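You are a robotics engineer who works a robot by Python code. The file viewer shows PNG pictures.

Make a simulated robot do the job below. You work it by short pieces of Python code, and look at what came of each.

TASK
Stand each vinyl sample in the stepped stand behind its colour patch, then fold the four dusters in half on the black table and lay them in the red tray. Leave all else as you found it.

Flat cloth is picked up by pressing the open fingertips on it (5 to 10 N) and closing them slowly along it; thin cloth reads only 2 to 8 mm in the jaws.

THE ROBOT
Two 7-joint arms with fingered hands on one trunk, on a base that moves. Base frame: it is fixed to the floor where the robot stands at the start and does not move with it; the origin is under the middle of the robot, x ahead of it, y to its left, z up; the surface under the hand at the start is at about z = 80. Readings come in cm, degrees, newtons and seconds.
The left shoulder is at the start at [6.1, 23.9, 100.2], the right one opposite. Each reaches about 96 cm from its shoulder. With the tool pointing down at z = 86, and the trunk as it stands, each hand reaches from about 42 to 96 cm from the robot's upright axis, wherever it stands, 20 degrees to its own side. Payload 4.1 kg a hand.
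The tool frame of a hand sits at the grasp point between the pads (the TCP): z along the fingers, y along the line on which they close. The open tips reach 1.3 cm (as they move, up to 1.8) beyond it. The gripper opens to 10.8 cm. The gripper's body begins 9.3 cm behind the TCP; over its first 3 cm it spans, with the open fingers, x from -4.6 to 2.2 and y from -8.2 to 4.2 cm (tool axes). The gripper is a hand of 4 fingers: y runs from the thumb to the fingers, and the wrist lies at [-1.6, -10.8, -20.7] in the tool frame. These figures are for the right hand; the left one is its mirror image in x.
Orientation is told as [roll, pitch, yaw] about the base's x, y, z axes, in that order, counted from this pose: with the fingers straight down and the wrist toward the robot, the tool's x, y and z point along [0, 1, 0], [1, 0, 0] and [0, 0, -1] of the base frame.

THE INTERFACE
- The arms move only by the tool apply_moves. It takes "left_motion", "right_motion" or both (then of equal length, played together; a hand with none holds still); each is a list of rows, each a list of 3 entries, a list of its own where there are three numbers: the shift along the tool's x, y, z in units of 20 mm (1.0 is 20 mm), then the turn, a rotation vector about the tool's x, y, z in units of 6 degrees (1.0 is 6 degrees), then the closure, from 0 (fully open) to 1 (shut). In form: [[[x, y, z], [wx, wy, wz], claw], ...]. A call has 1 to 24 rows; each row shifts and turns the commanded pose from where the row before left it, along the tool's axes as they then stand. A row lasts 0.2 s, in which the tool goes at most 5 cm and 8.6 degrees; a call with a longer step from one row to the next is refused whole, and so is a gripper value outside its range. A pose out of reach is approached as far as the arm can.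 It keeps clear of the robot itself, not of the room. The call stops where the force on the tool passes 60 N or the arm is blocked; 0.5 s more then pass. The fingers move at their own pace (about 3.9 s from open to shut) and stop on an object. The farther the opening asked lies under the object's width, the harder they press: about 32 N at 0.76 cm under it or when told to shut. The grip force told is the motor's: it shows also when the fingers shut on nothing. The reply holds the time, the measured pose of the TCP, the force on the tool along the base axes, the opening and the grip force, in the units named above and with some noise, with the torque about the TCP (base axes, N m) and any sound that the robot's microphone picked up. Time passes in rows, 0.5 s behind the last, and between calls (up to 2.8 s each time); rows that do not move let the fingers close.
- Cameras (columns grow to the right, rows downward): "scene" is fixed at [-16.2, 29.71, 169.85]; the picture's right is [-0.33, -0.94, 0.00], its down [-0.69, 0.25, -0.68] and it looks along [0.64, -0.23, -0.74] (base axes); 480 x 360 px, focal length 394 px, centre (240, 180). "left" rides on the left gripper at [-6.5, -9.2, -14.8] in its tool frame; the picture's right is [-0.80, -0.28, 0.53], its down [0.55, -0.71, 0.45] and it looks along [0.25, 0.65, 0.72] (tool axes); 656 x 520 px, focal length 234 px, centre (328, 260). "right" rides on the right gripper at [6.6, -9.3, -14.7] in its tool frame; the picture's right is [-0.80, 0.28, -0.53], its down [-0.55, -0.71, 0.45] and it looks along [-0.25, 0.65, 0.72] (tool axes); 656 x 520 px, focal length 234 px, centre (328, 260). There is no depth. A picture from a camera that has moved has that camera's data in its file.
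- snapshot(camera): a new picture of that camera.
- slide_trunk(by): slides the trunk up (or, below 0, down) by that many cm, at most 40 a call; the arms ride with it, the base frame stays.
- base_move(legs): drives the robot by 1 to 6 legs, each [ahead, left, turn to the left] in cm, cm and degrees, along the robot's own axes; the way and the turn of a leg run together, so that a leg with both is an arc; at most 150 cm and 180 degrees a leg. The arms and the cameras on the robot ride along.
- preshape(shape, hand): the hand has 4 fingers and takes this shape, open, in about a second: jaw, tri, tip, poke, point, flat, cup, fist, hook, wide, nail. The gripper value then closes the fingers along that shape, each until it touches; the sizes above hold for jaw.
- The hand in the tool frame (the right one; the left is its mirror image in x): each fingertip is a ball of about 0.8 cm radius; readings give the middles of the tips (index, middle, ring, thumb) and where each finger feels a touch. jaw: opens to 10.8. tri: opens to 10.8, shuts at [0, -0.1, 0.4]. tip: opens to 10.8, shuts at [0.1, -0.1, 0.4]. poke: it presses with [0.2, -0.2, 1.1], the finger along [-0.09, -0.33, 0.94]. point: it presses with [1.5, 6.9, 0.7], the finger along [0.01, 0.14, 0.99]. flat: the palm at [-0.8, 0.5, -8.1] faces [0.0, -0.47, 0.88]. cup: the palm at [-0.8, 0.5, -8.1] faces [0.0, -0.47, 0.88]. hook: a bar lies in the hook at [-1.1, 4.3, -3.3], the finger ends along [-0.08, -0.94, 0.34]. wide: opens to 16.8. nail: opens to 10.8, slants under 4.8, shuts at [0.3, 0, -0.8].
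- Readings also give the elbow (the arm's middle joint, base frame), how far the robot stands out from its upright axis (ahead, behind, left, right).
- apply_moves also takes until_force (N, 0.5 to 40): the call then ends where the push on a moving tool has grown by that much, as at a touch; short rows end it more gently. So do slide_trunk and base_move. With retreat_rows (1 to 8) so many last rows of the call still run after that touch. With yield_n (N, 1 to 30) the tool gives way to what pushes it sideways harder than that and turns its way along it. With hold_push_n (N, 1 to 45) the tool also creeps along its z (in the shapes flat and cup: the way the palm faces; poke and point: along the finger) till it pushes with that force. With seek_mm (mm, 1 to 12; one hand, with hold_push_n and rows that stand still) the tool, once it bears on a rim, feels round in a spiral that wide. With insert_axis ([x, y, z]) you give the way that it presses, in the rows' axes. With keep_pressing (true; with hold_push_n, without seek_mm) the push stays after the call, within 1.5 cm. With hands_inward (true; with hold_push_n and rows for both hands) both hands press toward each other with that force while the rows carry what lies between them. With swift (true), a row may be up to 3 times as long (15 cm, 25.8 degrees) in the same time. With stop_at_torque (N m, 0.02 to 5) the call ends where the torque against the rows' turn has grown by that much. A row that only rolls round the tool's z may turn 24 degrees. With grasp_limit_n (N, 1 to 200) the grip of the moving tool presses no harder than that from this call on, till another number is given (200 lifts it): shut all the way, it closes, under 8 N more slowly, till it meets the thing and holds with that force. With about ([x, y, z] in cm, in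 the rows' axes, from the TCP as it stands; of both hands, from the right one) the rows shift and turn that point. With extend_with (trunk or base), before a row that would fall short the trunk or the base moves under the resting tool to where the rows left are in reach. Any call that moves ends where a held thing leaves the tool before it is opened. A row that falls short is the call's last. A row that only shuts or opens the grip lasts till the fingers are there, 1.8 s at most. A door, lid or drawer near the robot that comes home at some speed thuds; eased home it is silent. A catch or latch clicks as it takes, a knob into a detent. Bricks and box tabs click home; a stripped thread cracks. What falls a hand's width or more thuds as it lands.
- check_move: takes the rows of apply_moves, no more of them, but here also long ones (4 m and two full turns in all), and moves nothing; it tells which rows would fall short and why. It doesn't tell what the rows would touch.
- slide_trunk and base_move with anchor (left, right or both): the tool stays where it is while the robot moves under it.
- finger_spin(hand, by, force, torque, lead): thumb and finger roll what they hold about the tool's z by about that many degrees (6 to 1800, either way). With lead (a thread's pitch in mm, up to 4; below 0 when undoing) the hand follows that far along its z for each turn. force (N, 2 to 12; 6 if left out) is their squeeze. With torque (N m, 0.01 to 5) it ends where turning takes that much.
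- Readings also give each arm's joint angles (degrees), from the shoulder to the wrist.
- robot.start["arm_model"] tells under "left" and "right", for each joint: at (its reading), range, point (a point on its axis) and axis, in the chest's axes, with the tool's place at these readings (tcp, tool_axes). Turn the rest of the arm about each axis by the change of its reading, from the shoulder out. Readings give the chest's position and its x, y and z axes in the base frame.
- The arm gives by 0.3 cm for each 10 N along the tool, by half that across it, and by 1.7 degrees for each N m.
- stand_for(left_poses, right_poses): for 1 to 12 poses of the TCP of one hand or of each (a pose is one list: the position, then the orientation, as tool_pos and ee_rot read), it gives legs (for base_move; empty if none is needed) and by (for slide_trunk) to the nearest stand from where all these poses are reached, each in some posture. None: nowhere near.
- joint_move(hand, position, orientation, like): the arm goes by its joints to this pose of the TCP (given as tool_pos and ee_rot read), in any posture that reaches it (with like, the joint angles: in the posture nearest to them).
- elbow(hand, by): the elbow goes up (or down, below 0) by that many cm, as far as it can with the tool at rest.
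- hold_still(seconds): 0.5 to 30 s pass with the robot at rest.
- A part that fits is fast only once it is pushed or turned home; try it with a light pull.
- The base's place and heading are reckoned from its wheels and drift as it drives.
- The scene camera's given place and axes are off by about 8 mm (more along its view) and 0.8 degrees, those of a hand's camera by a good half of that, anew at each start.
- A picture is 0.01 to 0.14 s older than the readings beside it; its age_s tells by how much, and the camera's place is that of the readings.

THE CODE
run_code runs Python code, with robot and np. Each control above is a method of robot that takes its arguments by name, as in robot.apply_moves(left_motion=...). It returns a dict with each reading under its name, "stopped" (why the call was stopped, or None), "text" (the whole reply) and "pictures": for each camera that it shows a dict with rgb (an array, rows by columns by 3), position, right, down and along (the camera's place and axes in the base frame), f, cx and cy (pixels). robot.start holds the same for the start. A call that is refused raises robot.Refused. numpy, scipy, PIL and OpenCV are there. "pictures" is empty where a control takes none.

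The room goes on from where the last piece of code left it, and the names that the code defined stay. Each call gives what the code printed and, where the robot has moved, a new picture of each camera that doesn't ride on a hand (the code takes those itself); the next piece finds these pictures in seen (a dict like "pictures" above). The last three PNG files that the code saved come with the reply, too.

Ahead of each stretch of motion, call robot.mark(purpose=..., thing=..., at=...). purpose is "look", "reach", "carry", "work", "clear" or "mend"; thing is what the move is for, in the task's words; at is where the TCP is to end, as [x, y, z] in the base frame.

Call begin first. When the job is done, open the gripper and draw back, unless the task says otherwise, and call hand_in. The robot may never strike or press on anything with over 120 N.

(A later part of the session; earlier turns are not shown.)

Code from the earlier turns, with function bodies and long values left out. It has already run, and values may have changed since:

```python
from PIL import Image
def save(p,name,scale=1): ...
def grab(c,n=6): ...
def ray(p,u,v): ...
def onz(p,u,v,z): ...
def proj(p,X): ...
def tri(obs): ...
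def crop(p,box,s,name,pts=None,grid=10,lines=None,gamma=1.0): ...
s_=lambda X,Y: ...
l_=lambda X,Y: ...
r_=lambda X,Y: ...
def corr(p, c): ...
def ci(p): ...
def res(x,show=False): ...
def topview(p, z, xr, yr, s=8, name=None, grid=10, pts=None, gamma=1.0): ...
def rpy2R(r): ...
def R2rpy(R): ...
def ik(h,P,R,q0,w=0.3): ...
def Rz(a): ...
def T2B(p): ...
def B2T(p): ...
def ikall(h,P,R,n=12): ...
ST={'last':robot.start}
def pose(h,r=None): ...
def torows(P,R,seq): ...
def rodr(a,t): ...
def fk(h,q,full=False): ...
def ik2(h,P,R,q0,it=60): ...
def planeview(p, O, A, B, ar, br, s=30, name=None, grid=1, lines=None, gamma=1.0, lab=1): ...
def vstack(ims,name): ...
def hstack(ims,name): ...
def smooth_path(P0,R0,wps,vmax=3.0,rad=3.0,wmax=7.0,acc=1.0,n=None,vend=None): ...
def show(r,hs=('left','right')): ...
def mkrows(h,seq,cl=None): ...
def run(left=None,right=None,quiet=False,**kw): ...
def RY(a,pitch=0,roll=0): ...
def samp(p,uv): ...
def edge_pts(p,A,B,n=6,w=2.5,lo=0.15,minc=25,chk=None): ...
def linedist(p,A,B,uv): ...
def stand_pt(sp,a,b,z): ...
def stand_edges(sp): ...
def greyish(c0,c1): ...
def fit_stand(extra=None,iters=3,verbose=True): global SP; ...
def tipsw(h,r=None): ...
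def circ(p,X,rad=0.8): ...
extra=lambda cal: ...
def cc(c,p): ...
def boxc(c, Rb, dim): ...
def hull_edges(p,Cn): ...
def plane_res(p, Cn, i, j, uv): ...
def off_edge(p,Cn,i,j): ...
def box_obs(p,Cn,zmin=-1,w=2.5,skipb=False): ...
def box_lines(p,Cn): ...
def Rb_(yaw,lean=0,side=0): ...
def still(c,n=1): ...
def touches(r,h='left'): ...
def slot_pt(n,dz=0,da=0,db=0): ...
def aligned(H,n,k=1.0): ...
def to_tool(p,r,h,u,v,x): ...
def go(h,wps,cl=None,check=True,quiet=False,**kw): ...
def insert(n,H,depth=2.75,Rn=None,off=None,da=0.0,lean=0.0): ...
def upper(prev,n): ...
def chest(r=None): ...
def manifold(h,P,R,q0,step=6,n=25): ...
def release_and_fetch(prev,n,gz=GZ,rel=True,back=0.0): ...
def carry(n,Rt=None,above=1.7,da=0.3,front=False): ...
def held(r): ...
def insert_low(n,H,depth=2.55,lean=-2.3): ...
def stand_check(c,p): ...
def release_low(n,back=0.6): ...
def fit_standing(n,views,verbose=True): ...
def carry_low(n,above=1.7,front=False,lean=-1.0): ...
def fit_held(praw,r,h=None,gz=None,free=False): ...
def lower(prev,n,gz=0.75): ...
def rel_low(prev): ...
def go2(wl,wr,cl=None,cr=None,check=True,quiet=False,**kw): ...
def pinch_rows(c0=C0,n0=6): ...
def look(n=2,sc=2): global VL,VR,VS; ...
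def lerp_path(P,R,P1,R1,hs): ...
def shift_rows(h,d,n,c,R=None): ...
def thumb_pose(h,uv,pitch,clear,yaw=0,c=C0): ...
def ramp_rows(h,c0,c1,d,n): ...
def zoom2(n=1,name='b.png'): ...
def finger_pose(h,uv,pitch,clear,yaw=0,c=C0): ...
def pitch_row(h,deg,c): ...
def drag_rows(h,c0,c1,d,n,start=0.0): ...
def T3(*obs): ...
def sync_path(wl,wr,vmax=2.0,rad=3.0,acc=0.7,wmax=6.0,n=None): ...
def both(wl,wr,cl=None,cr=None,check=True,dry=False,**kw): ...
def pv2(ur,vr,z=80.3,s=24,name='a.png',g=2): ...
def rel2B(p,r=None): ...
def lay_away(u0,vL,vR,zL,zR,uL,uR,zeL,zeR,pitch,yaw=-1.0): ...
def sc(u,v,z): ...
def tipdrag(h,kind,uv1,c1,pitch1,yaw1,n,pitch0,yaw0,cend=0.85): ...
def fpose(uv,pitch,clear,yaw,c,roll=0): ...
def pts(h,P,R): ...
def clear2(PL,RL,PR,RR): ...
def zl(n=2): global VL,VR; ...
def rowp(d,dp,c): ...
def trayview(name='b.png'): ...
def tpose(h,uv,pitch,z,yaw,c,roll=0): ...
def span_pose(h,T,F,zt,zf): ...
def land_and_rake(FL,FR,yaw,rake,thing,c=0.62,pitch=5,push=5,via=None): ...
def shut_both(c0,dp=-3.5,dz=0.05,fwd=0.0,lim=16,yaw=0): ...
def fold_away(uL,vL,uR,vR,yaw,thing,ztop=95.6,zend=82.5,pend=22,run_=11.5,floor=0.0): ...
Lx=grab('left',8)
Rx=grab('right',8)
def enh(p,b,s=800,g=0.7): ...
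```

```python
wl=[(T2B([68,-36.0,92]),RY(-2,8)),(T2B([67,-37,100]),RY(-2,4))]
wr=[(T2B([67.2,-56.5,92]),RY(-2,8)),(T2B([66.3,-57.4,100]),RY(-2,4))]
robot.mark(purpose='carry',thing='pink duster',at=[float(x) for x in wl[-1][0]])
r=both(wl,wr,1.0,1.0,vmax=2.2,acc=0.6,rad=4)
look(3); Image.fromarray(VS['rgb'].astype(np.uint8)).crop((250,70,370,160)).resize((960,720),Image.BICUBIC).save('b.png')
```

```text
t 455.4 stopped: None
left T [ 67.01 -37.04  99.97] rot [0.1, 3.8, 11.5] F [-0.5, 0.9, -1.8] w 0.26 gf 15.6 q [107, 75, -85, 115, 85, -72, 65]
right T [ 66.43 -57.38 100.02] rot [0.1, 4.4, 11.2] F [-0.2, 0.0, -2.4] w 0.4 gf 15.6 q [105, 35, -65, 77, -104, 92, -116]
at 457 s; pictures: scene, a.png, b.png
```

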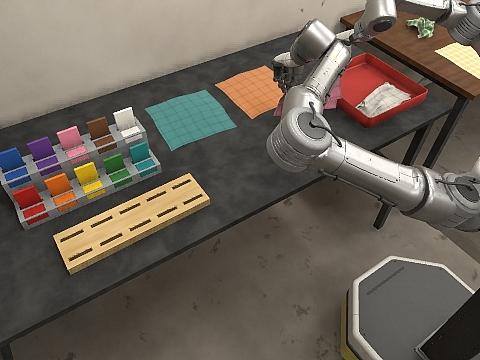

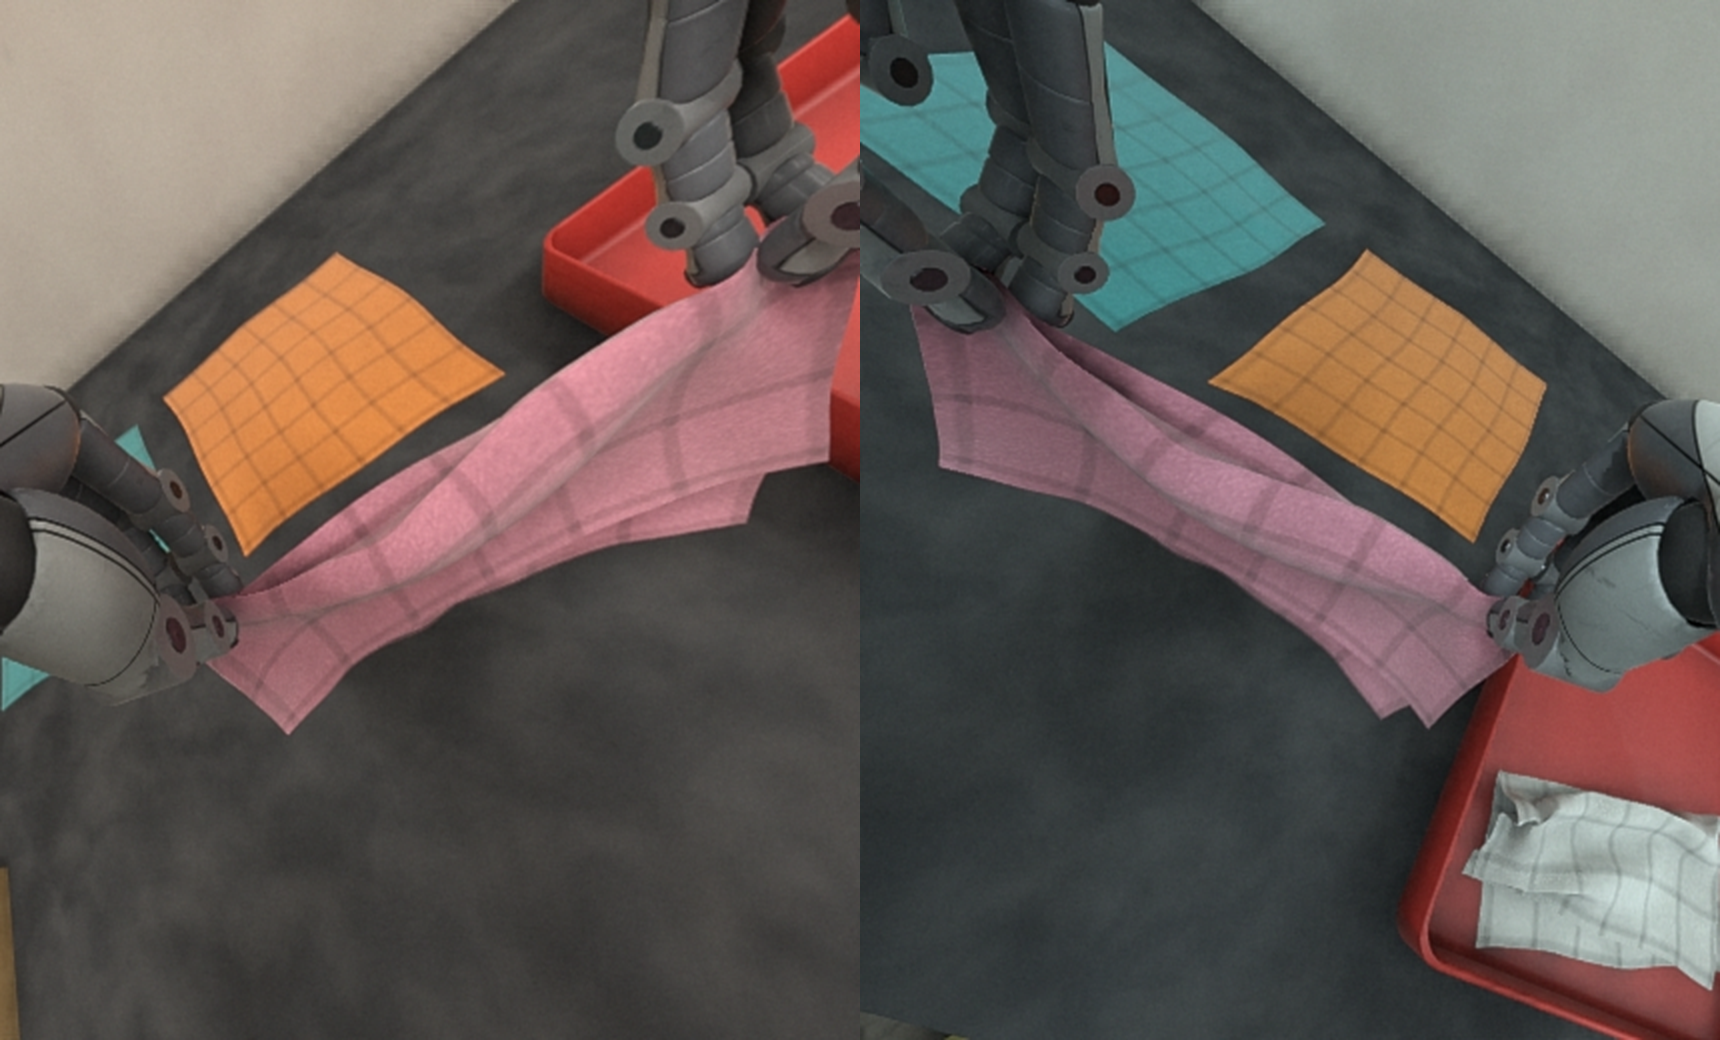

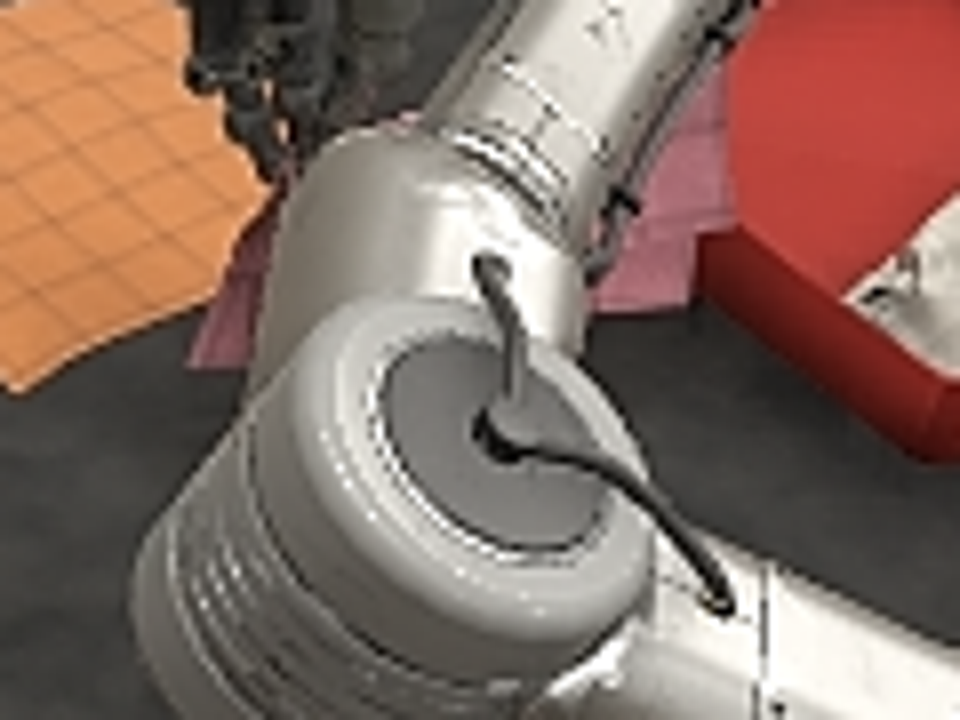

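```python
def TT(a,b): return T3((VL,226+a[0]/2,a[1]/2),(VR,(b[0]-860)/2,b[1]/2))
print('NL',TT((289,735),(940,466)));print('NR',TT((829,461),(1429,728)));print('FR',TT((747,522),(1382,718)))
DR=np.array([0.6,-1.6,0])
print('orange NL scene',B2T(onz(VS,250+18/8,70+392/8,80.1)),'hand',B2T(onz(VL,226+245/2,556/2,80.1)))
for z in (88,90,92,94): print(z,np.round(B2T(onz(VS,273.8,115.8,z))+DR,1))
```

```text
NL (array([ 64.16, -34.56,  89.79]), [array([0.1, 0.3]), array([ 0.3, -0.2])])
NR (array([ 62.99, -58.93,  90.02]), [array([0.1, 0.1]), array([ 0. , -0.1])])
FR (array([ 63.02, -57.09,  86.8 ]), [array([0.1, 0.1]), array([ 0. , -0.1])])
orange NL scene [ 80.06946538 -33.01408758  80.1       ] hand [ 80.81024553 -34.58070642  80.1       ]
88 [ 70.4 -35.8  88. ]
90 [ 68.4 -34.2  90. ]
92 [ 66.5 -32.5  92. ]
94 [ 64.6 -30.9  94. ]
at 457 s; pictures: none, as the robot has not moved
```

```python
y0=-2
wl=[(T2B([70,-66,100.5]),RY(y0,8)),(T2B([71.0,-70.6,96.0]),RY(y0,16))]
wr=[(T2B([70.5,-86.4,100.5]),RY(y0,2)),(T2B([72.0,-91.0,96.0]),RY(y0,0))]
l2=[(T2B([71.6,-70.7,91.0]),RY(y0,24)),(T2B([75.6,-70.8,86.2]),RY(y0,31)),(T2B([78.3,-70.9,82.9]),RY(y0,37))]
r2=[(T2B([73.2,-91.1,90.8]),RY(y0,0)),(T2B([77.0,-91.2,85.8]),RY(y0,1)),(T2B([79.6,-91.3,82.6]),RY(y0,4))]
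both(wl+l2,wr+r2,1.0,1.0,vmax=3.5,dry=True)
robot.mark(purpose='carry',thing='pink duster',at=[float(x) for x in l2[-1][0]])
r=both(wl,wr,1.0,1.0,vmax=2.6,acc=0.5,rad=5)
look(2); trayview()
```

```text
20 left hand would fall short: row 16, 17, 18, 19 (row 16: the arm is stretched; short by 0.3 cm and 0.0 degrees; no clear posture reaches the last pose from here; it does with the base 20.0 cm ahead and 0.0 to the left; it does with the tool turned by [6.0, -29.0, 0.0] degrees about the base axes; with extend_with the robot looks for a place from which the rows are in reach)
left fingertips at the last pose, as now bent (base frame): [[93.2, -51.9, 82.0], [92.6, -50.0, 82.2], [95.7, -47.6, 88.8], [92.0, -51.3, 83.0]]
right fingertips at the last pose, as now bent (base frame): [[99.2, -69.5, 82.3], [99.3, -71.4, 82.5], [99.0, -73.2, 89.9], [98.1, -70.4, 82.7]]
t 461.9 stopped: None
left T [ 70.86 -70.58  95.99] rot [0.1, 15.6, 11.2] F [0.2, 1.7, -2.1] w 0.26 gf 16.2 q [111, 26, -84, 75, 94, -81, 72]
right T [ 71.91 -90.97  96.12] rot [-0.2, -0.1, 11.3] F [-1.2, -0.3, -1.0] w 0.4 gf 16.2 q [86, 70, -61, 84, -102, 75, -145]
at 463 s; pictures: scene, a.png, b.png
```

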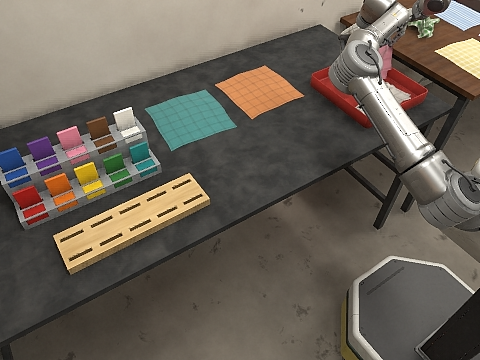

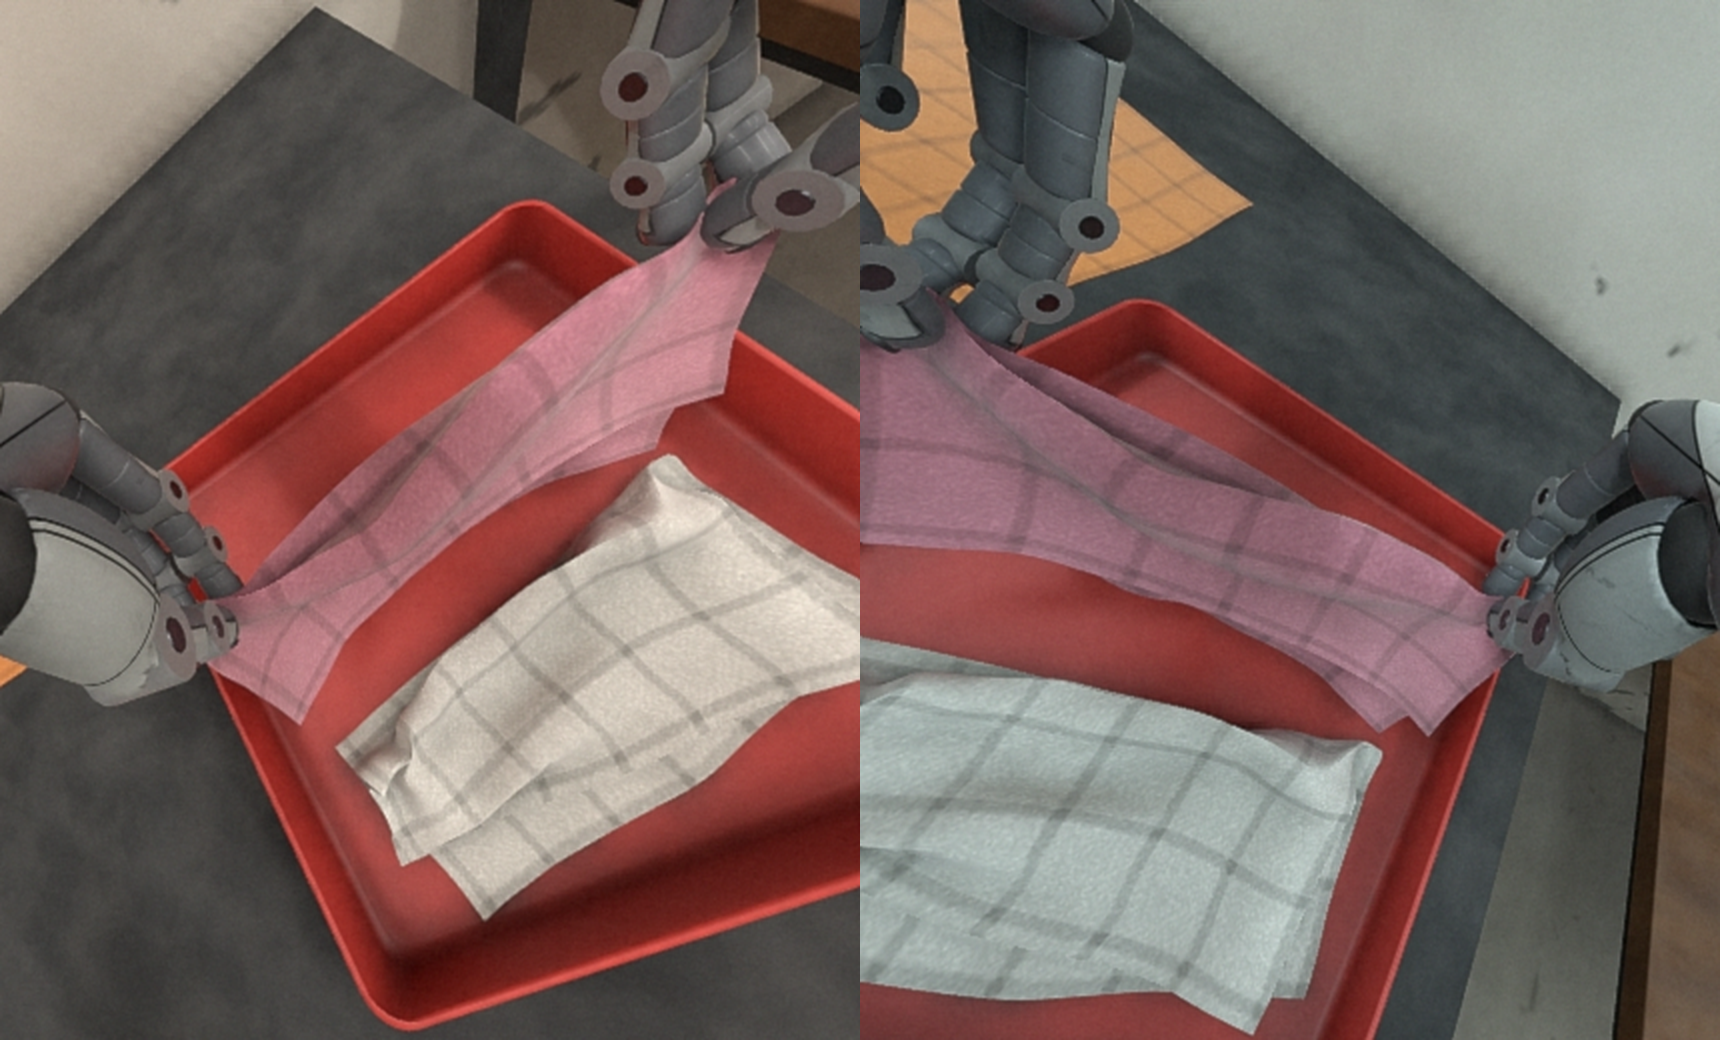

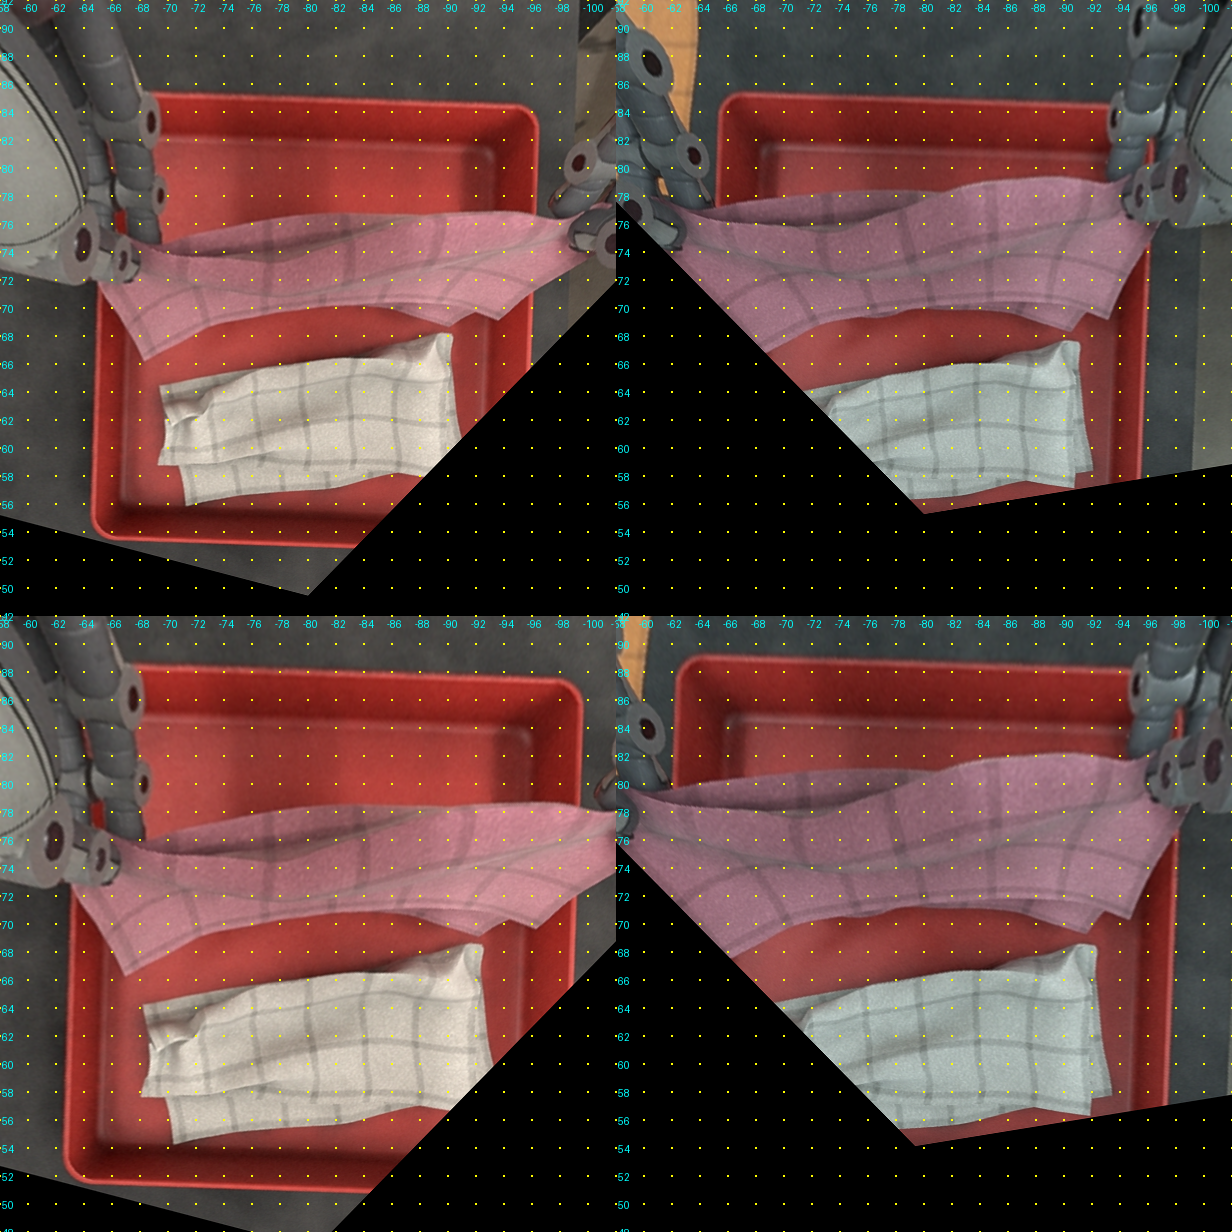

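```python
r=robot.base_move(legs=[[11.0,0.0,0.0]],anchor='both'); ST['last']=r; show(r); print(r['robot x, y, heading'],r['stands out'],r['left_elbow'],r['right_elbow'])
both(l2,r2,1.0,1.0,vmax=1.3,acc=0.6,rad=2.5,dry=True)
look(2); trayview()
```

```text
t 465.9 stopped: None
left T [ 70.42 -70.66  96.01] rot [0.0, 16.1, 11.1] F [-0.8, 0.7, -1.8] w 0.26 gf 15.7 q [115, 34, -83, 100, 95, -81, 90]
right T [ 71.46 -91.06  96.17] rot [-0.2, -0.1, 11.2] F [-0.2, 0.0, -2.2] w 0.4 gf 16.3 q [83, 83, -58, 106, -99, 78, -134]
[26.05, -55.96, 12.0] [65.0, 29.0, 32.0, 63.0] [62.5, -21.8, 120.2] [64.5, -104.7, 111.1]
15 every row is in reach
left fingertips at the last pose, as now bent (base frame): [[93.3, -51.9, 82.0], [92.7, -50.0, 82.2], [95.8, -47.6, 88.8], [92.2, -51.3, 83.0]]
right fingertips at the last pose, as now bent (base frame): [[99.3, -69.5, 82.1], [99.4, -71.4, 82.3], [99.1, -73.2, 89.7], [98.2, -70.4, 82.5]]
at 467 s; pictures: scene, a.png, b.png
```

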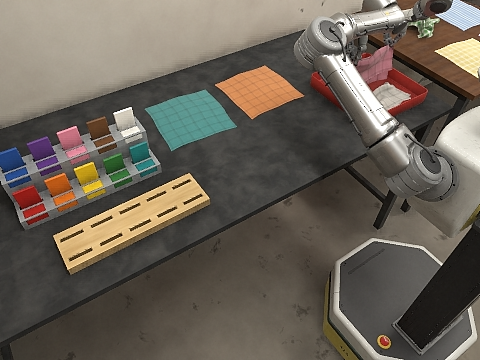

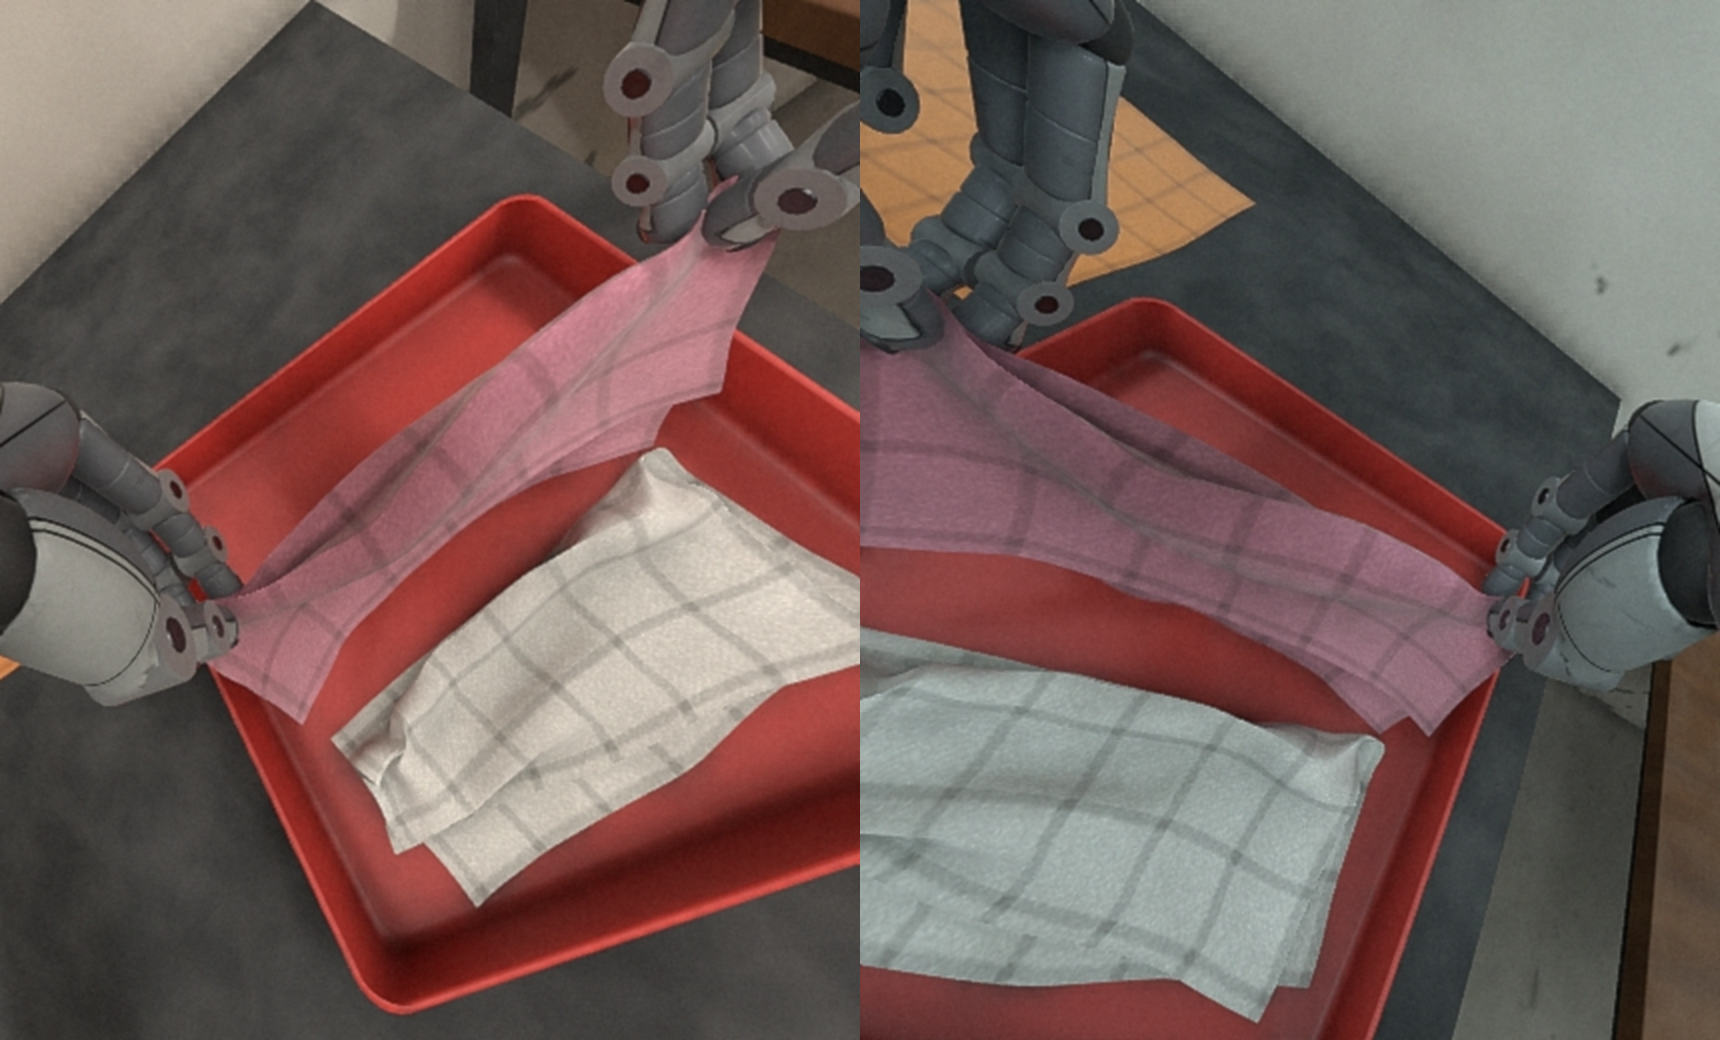

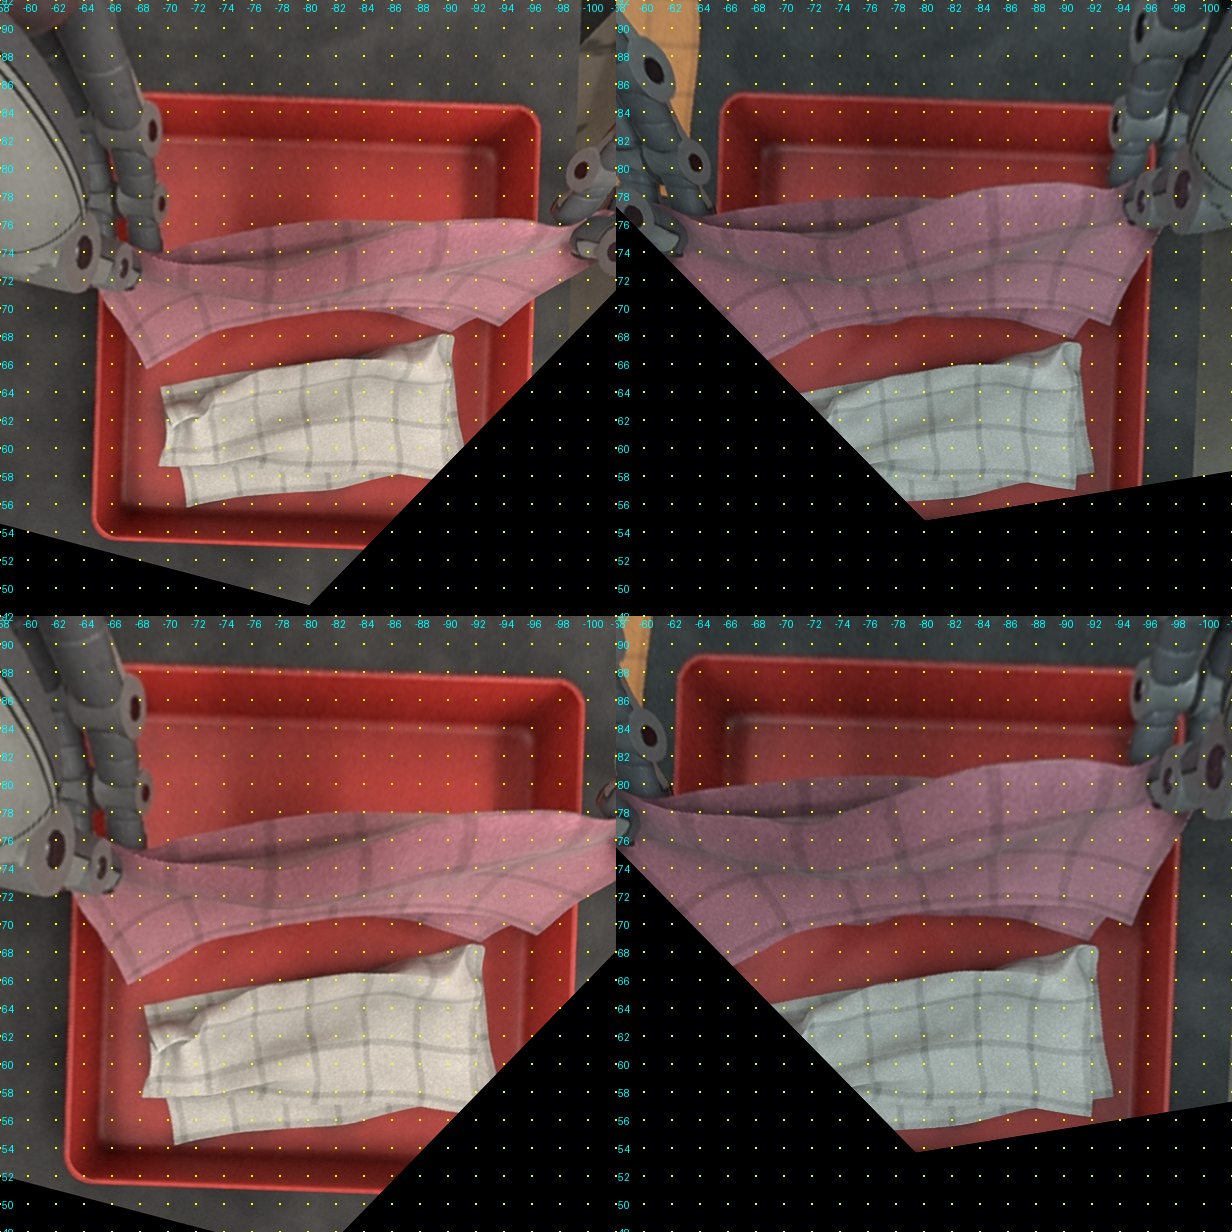

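```python
l2=[(T2B([71.2,-70.7,94.6]),RY(y0,19)),(T2B([71.9,-70.7,91.0]),RY(y0,24)),(T2B([75.6,-70.8,86.2]),RY(y0,31)),(T2B([78.3,-70.9,82.9]),RY(y0,37))]
r2=[(T2B([73.0,-91.1,94.6]),RY(y0,0)),(T2B([73.9,-91.1,90.8]),RY(y0,0)),(T2B([77.3,-91.2,85.8]),RY(y0,1)),(T2B([79.7,-91.3,82.6]),RY(y0,4))]
robot.mark(purpose='carry',thing='pink duster',at=[float(x) for x in l2[-1][0]])
r=both(l2,r2,1.0,1.0,vmax=1.3,acc=0.6,rad=2.0)
look(3); pv2((60,88),(-98,-62),z=80.7,name='b.png')
```

```text
t 470.8 stopped: None
left T [ 78.18 -70.91  83.07] rot [0.0, 35.9, 11.1] F [-6.0, -0.5, 3.8] w 0.23 gf 15.8 q [101, 18, -84, 65, 103, -84, 64]
right T [ 79.65 -91.27  82.79] rot [-0.2, 3.5, 11.3] F [-2.2, 0.2, 3.3] w 0.4 gf 15.7 q [74, 71, -64, 92, -107, 67, -138]
  | left_touch: [-, [0.91, 4.56, -5.66], -, -]
  | right_touch: [-, [-0.88, 4.58, -2.44], -, -]
at 471 s; pictures: scene, a.png, b.png
```

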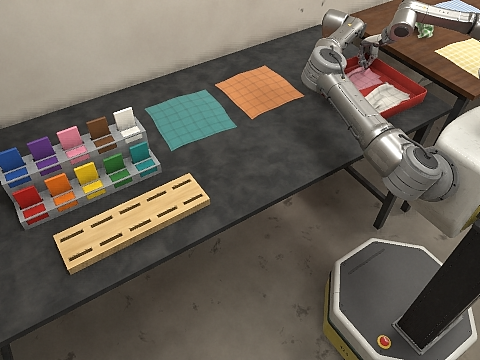

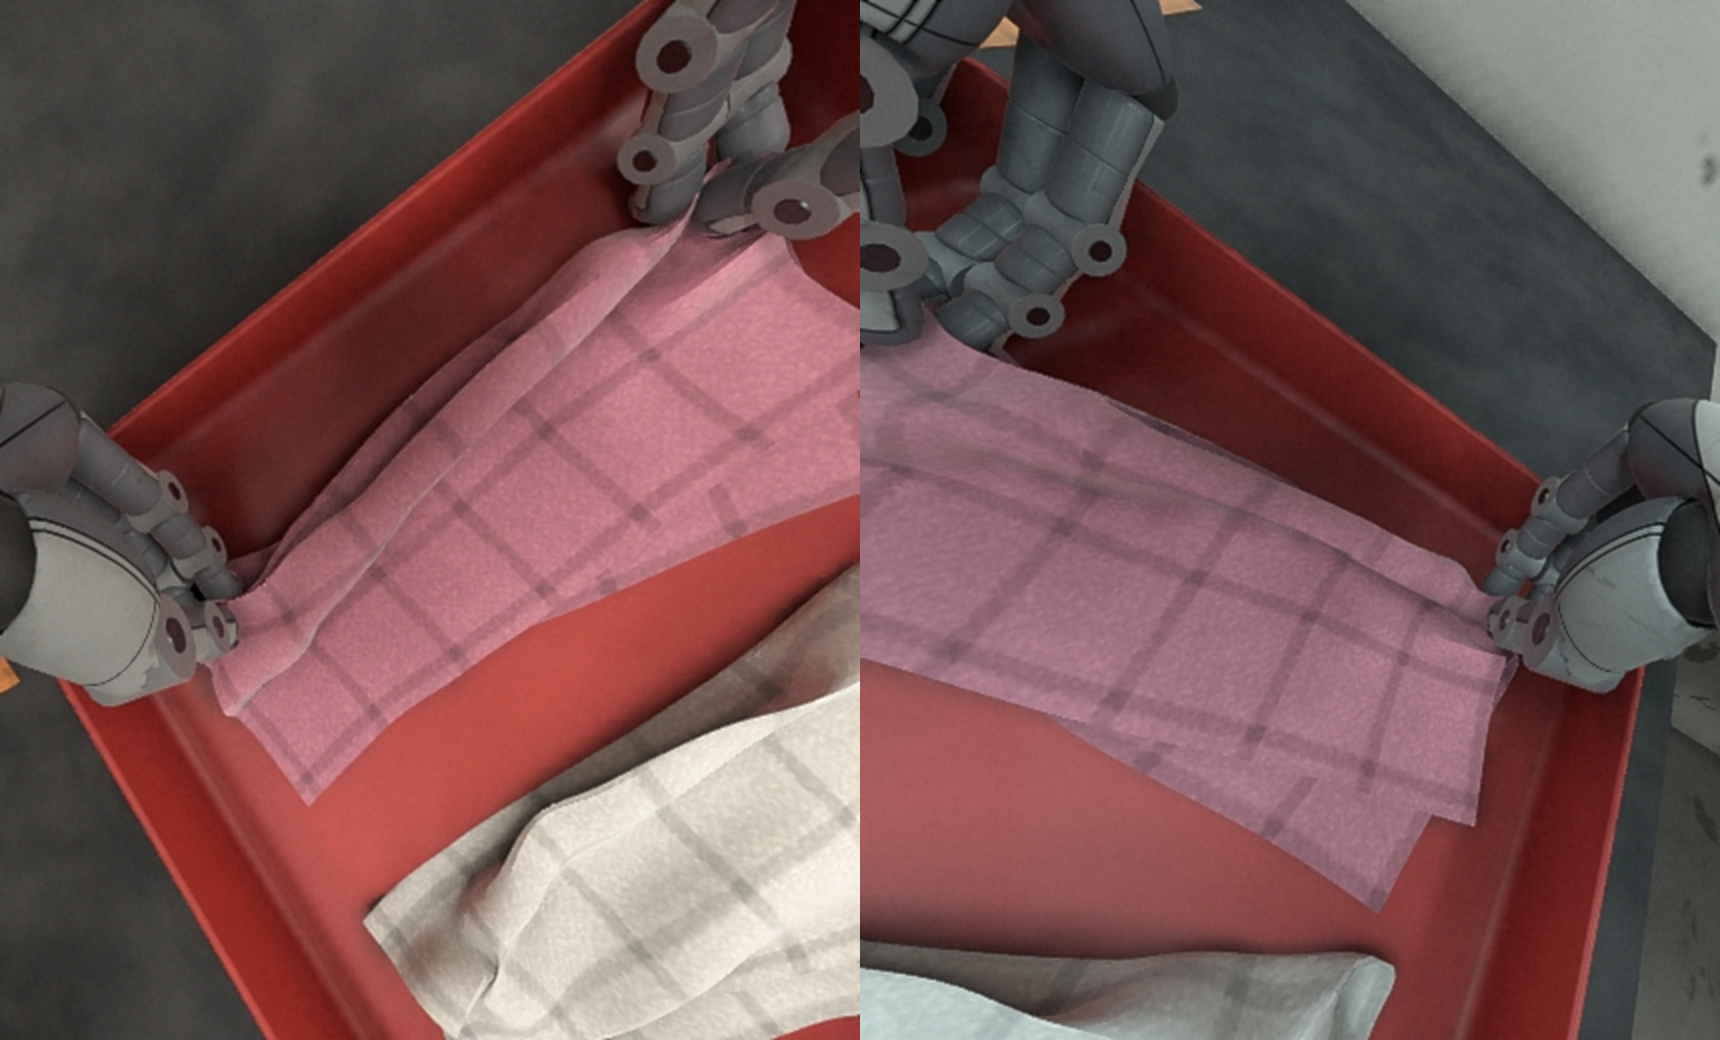

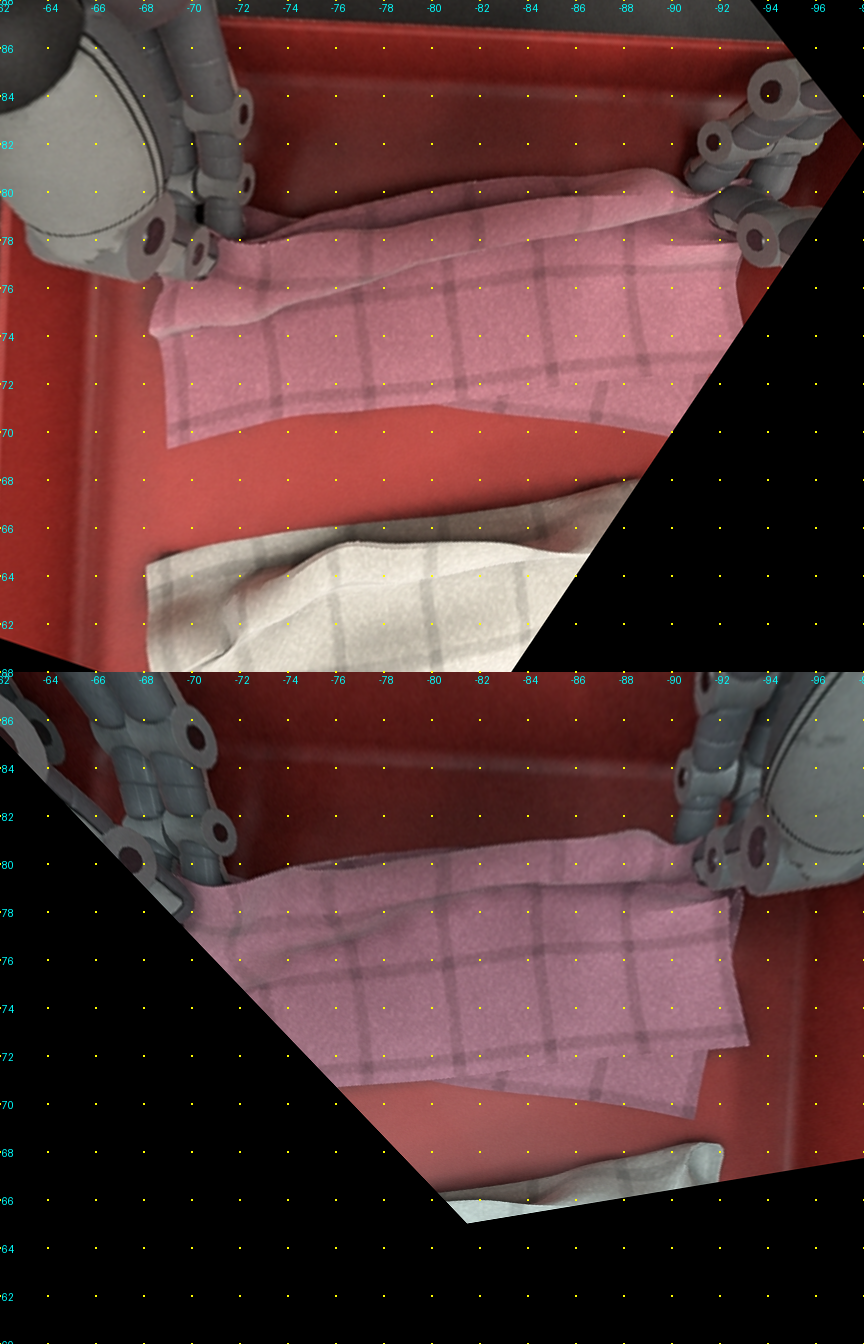

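```python
import inspect
print(ST['last']['text'])
look(2)
```

```text
time_s: 470.8
left_tool_pos: [92.4, -51.02, 83.07]
left_ee_rot: [0.0, 35.9, 11.1]
left_wrist_force: [-6.0, -0.5, 3.8]
left_wrist_torque: [-0.16, -0.29, 0.12]
left_grip_width: 0.23
left_grip_force: 15.8
left_shape: tri
left_fingertips: [[-0.85, 0.93, 0.38], [0.97, 0.63, 0.35], [2.69, -0.55, -7.16], [-0.17, -0.45, 0.15]]
left_touch: [-, [0.91, 4.56, -5.66], -, -]
left_joint angles: [100.8, 18.0, -83.8, 64.7, 103.2, -84.0, 64.4]
left_elbow: [67.6, -28.1, 108.6]
right_tool_pos: [98.51, -70.5, 82.79]
right_ee_rot: [-0.2, 3.5, 11.3]
right_wrist_force: [-2.2, 0.2, 3.3]
right_wrist_torque: [-0.09, -0.13, 0.03]
right_grip_width: 0.4
right_grip_force: 15.7
right_shape: tri
right_fingertips: [[0.82, 1.02, 0.37], [-0.96, 0.69, 0.25], [-2.65, -0.4, -7.04], [0.18, -0.25, 0.12]]
right_touch: [-, [-0.88, 4.58, -2.44], -, -]
right_joint angles: [73.9, 70.9, -63.5, 92.0, -107.1, 67.4, -138.3]
right_elbow: [69.7, -100.7, 104.6]
left joints allow a turn about the tool's z of: [80.0, -40.0]
right joints allow a turn about the tool's z of: [60.0, -20.0]
trunk travel left (down, up): [-50.4, 43.6]
robot x, y, heading: [26.03, -55.96, 12.0]
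stands out: [75.0, 29.0, 30.0, 60.0]
chest position: [26.19, -56.07, 99.73]
chest axes: [[0.9775, 0.2109, -0.0029], [-0.2109, 0.9775, 0.0014], [0.0031, -0.0008, 1.0]]
at 471 s; pictures: a.png
```

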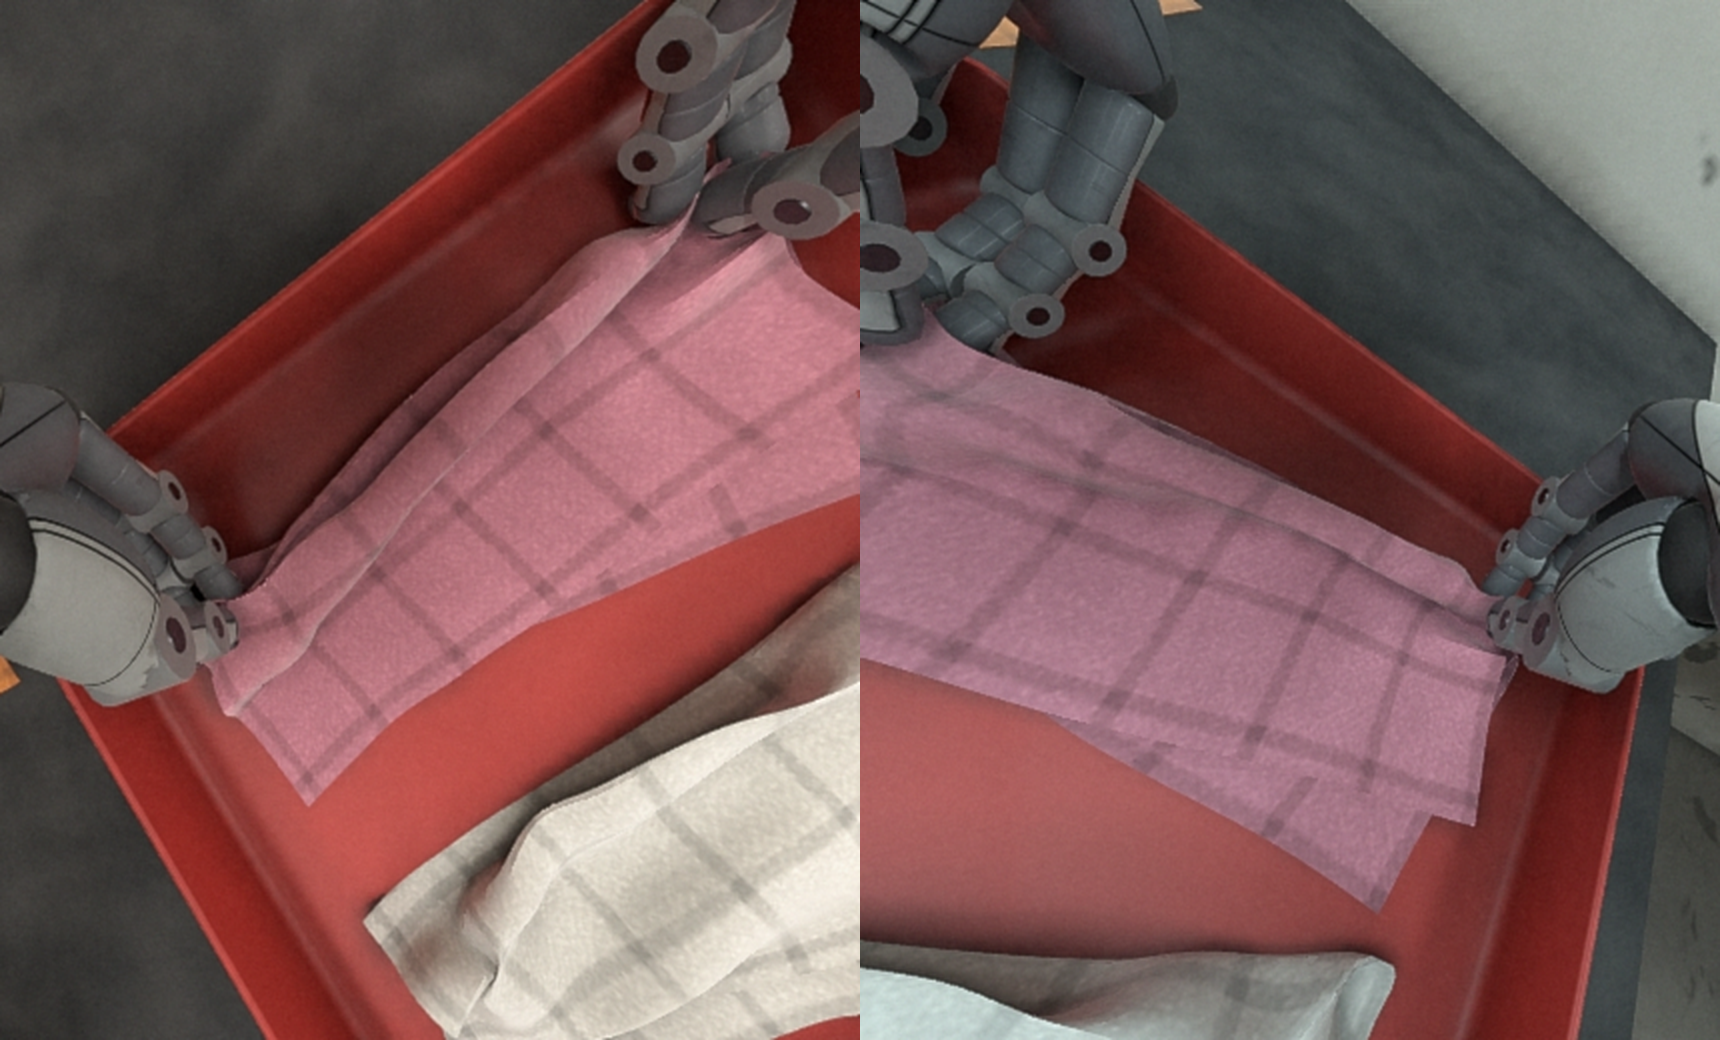

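```python
pv2((62,86),(-98,-62),z=80.7,s=26,name='b.png',g=2)
```

```text
at 471 s; pictures: b.png
```

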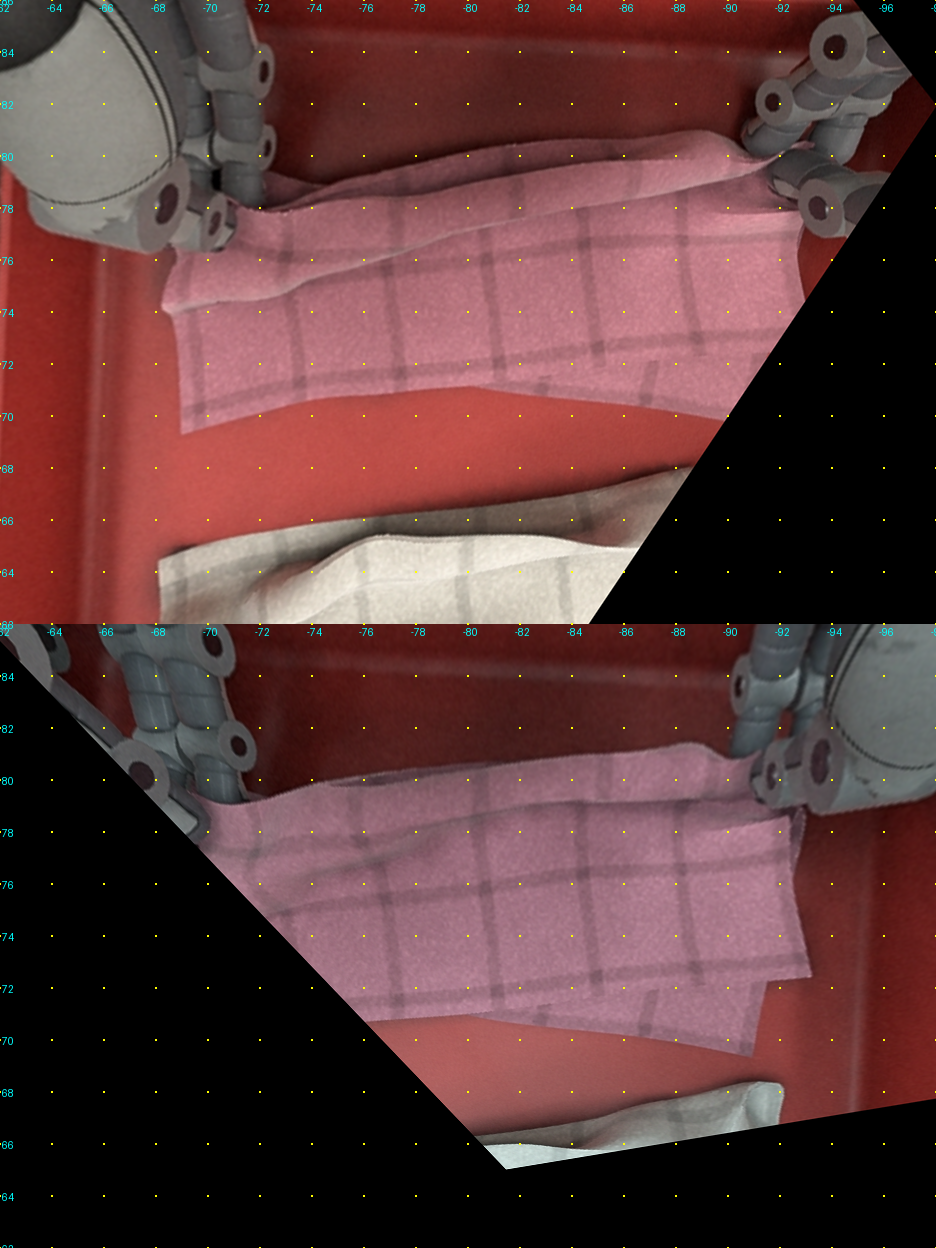

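```python
robot.mark(purpose='mend',thing='pink duster',at=[float(x) for x in T2B([73.2,-71,92.3])])
r=both([(T2B([76.6,-70.9,87]),RY(y0,18)),(T2B([73.2,-71,92.3]),RY(y0,0))],[(T2B([77.8,-91.3,87]),RY(y0,2)),(T2B([73.2,-91.3,92.3]),RY(y0,0))],1.0,1.0,vmax=1.5,acc=0.5,rad=3)
look(2)
```

```text
t 473.7 stopped: None
left T [ 73.5  -71.03  92.27] rot [0.1, 1.3, 11.5] F [0.3, -0.4, -1.5] w 0.1 gf 15.5 q [113, 33, -90, 108, 75, -76, 102]
right T [ 73.31 -91.36  92.18] rot [0.2, 0.7, 11.3] F [0.1, -0.8, -0.5] w 0.4 gf 16.1 q [79, 81, -58, 104, -102, 74, -135]
at 474 s; pictures: scene, a.png
```

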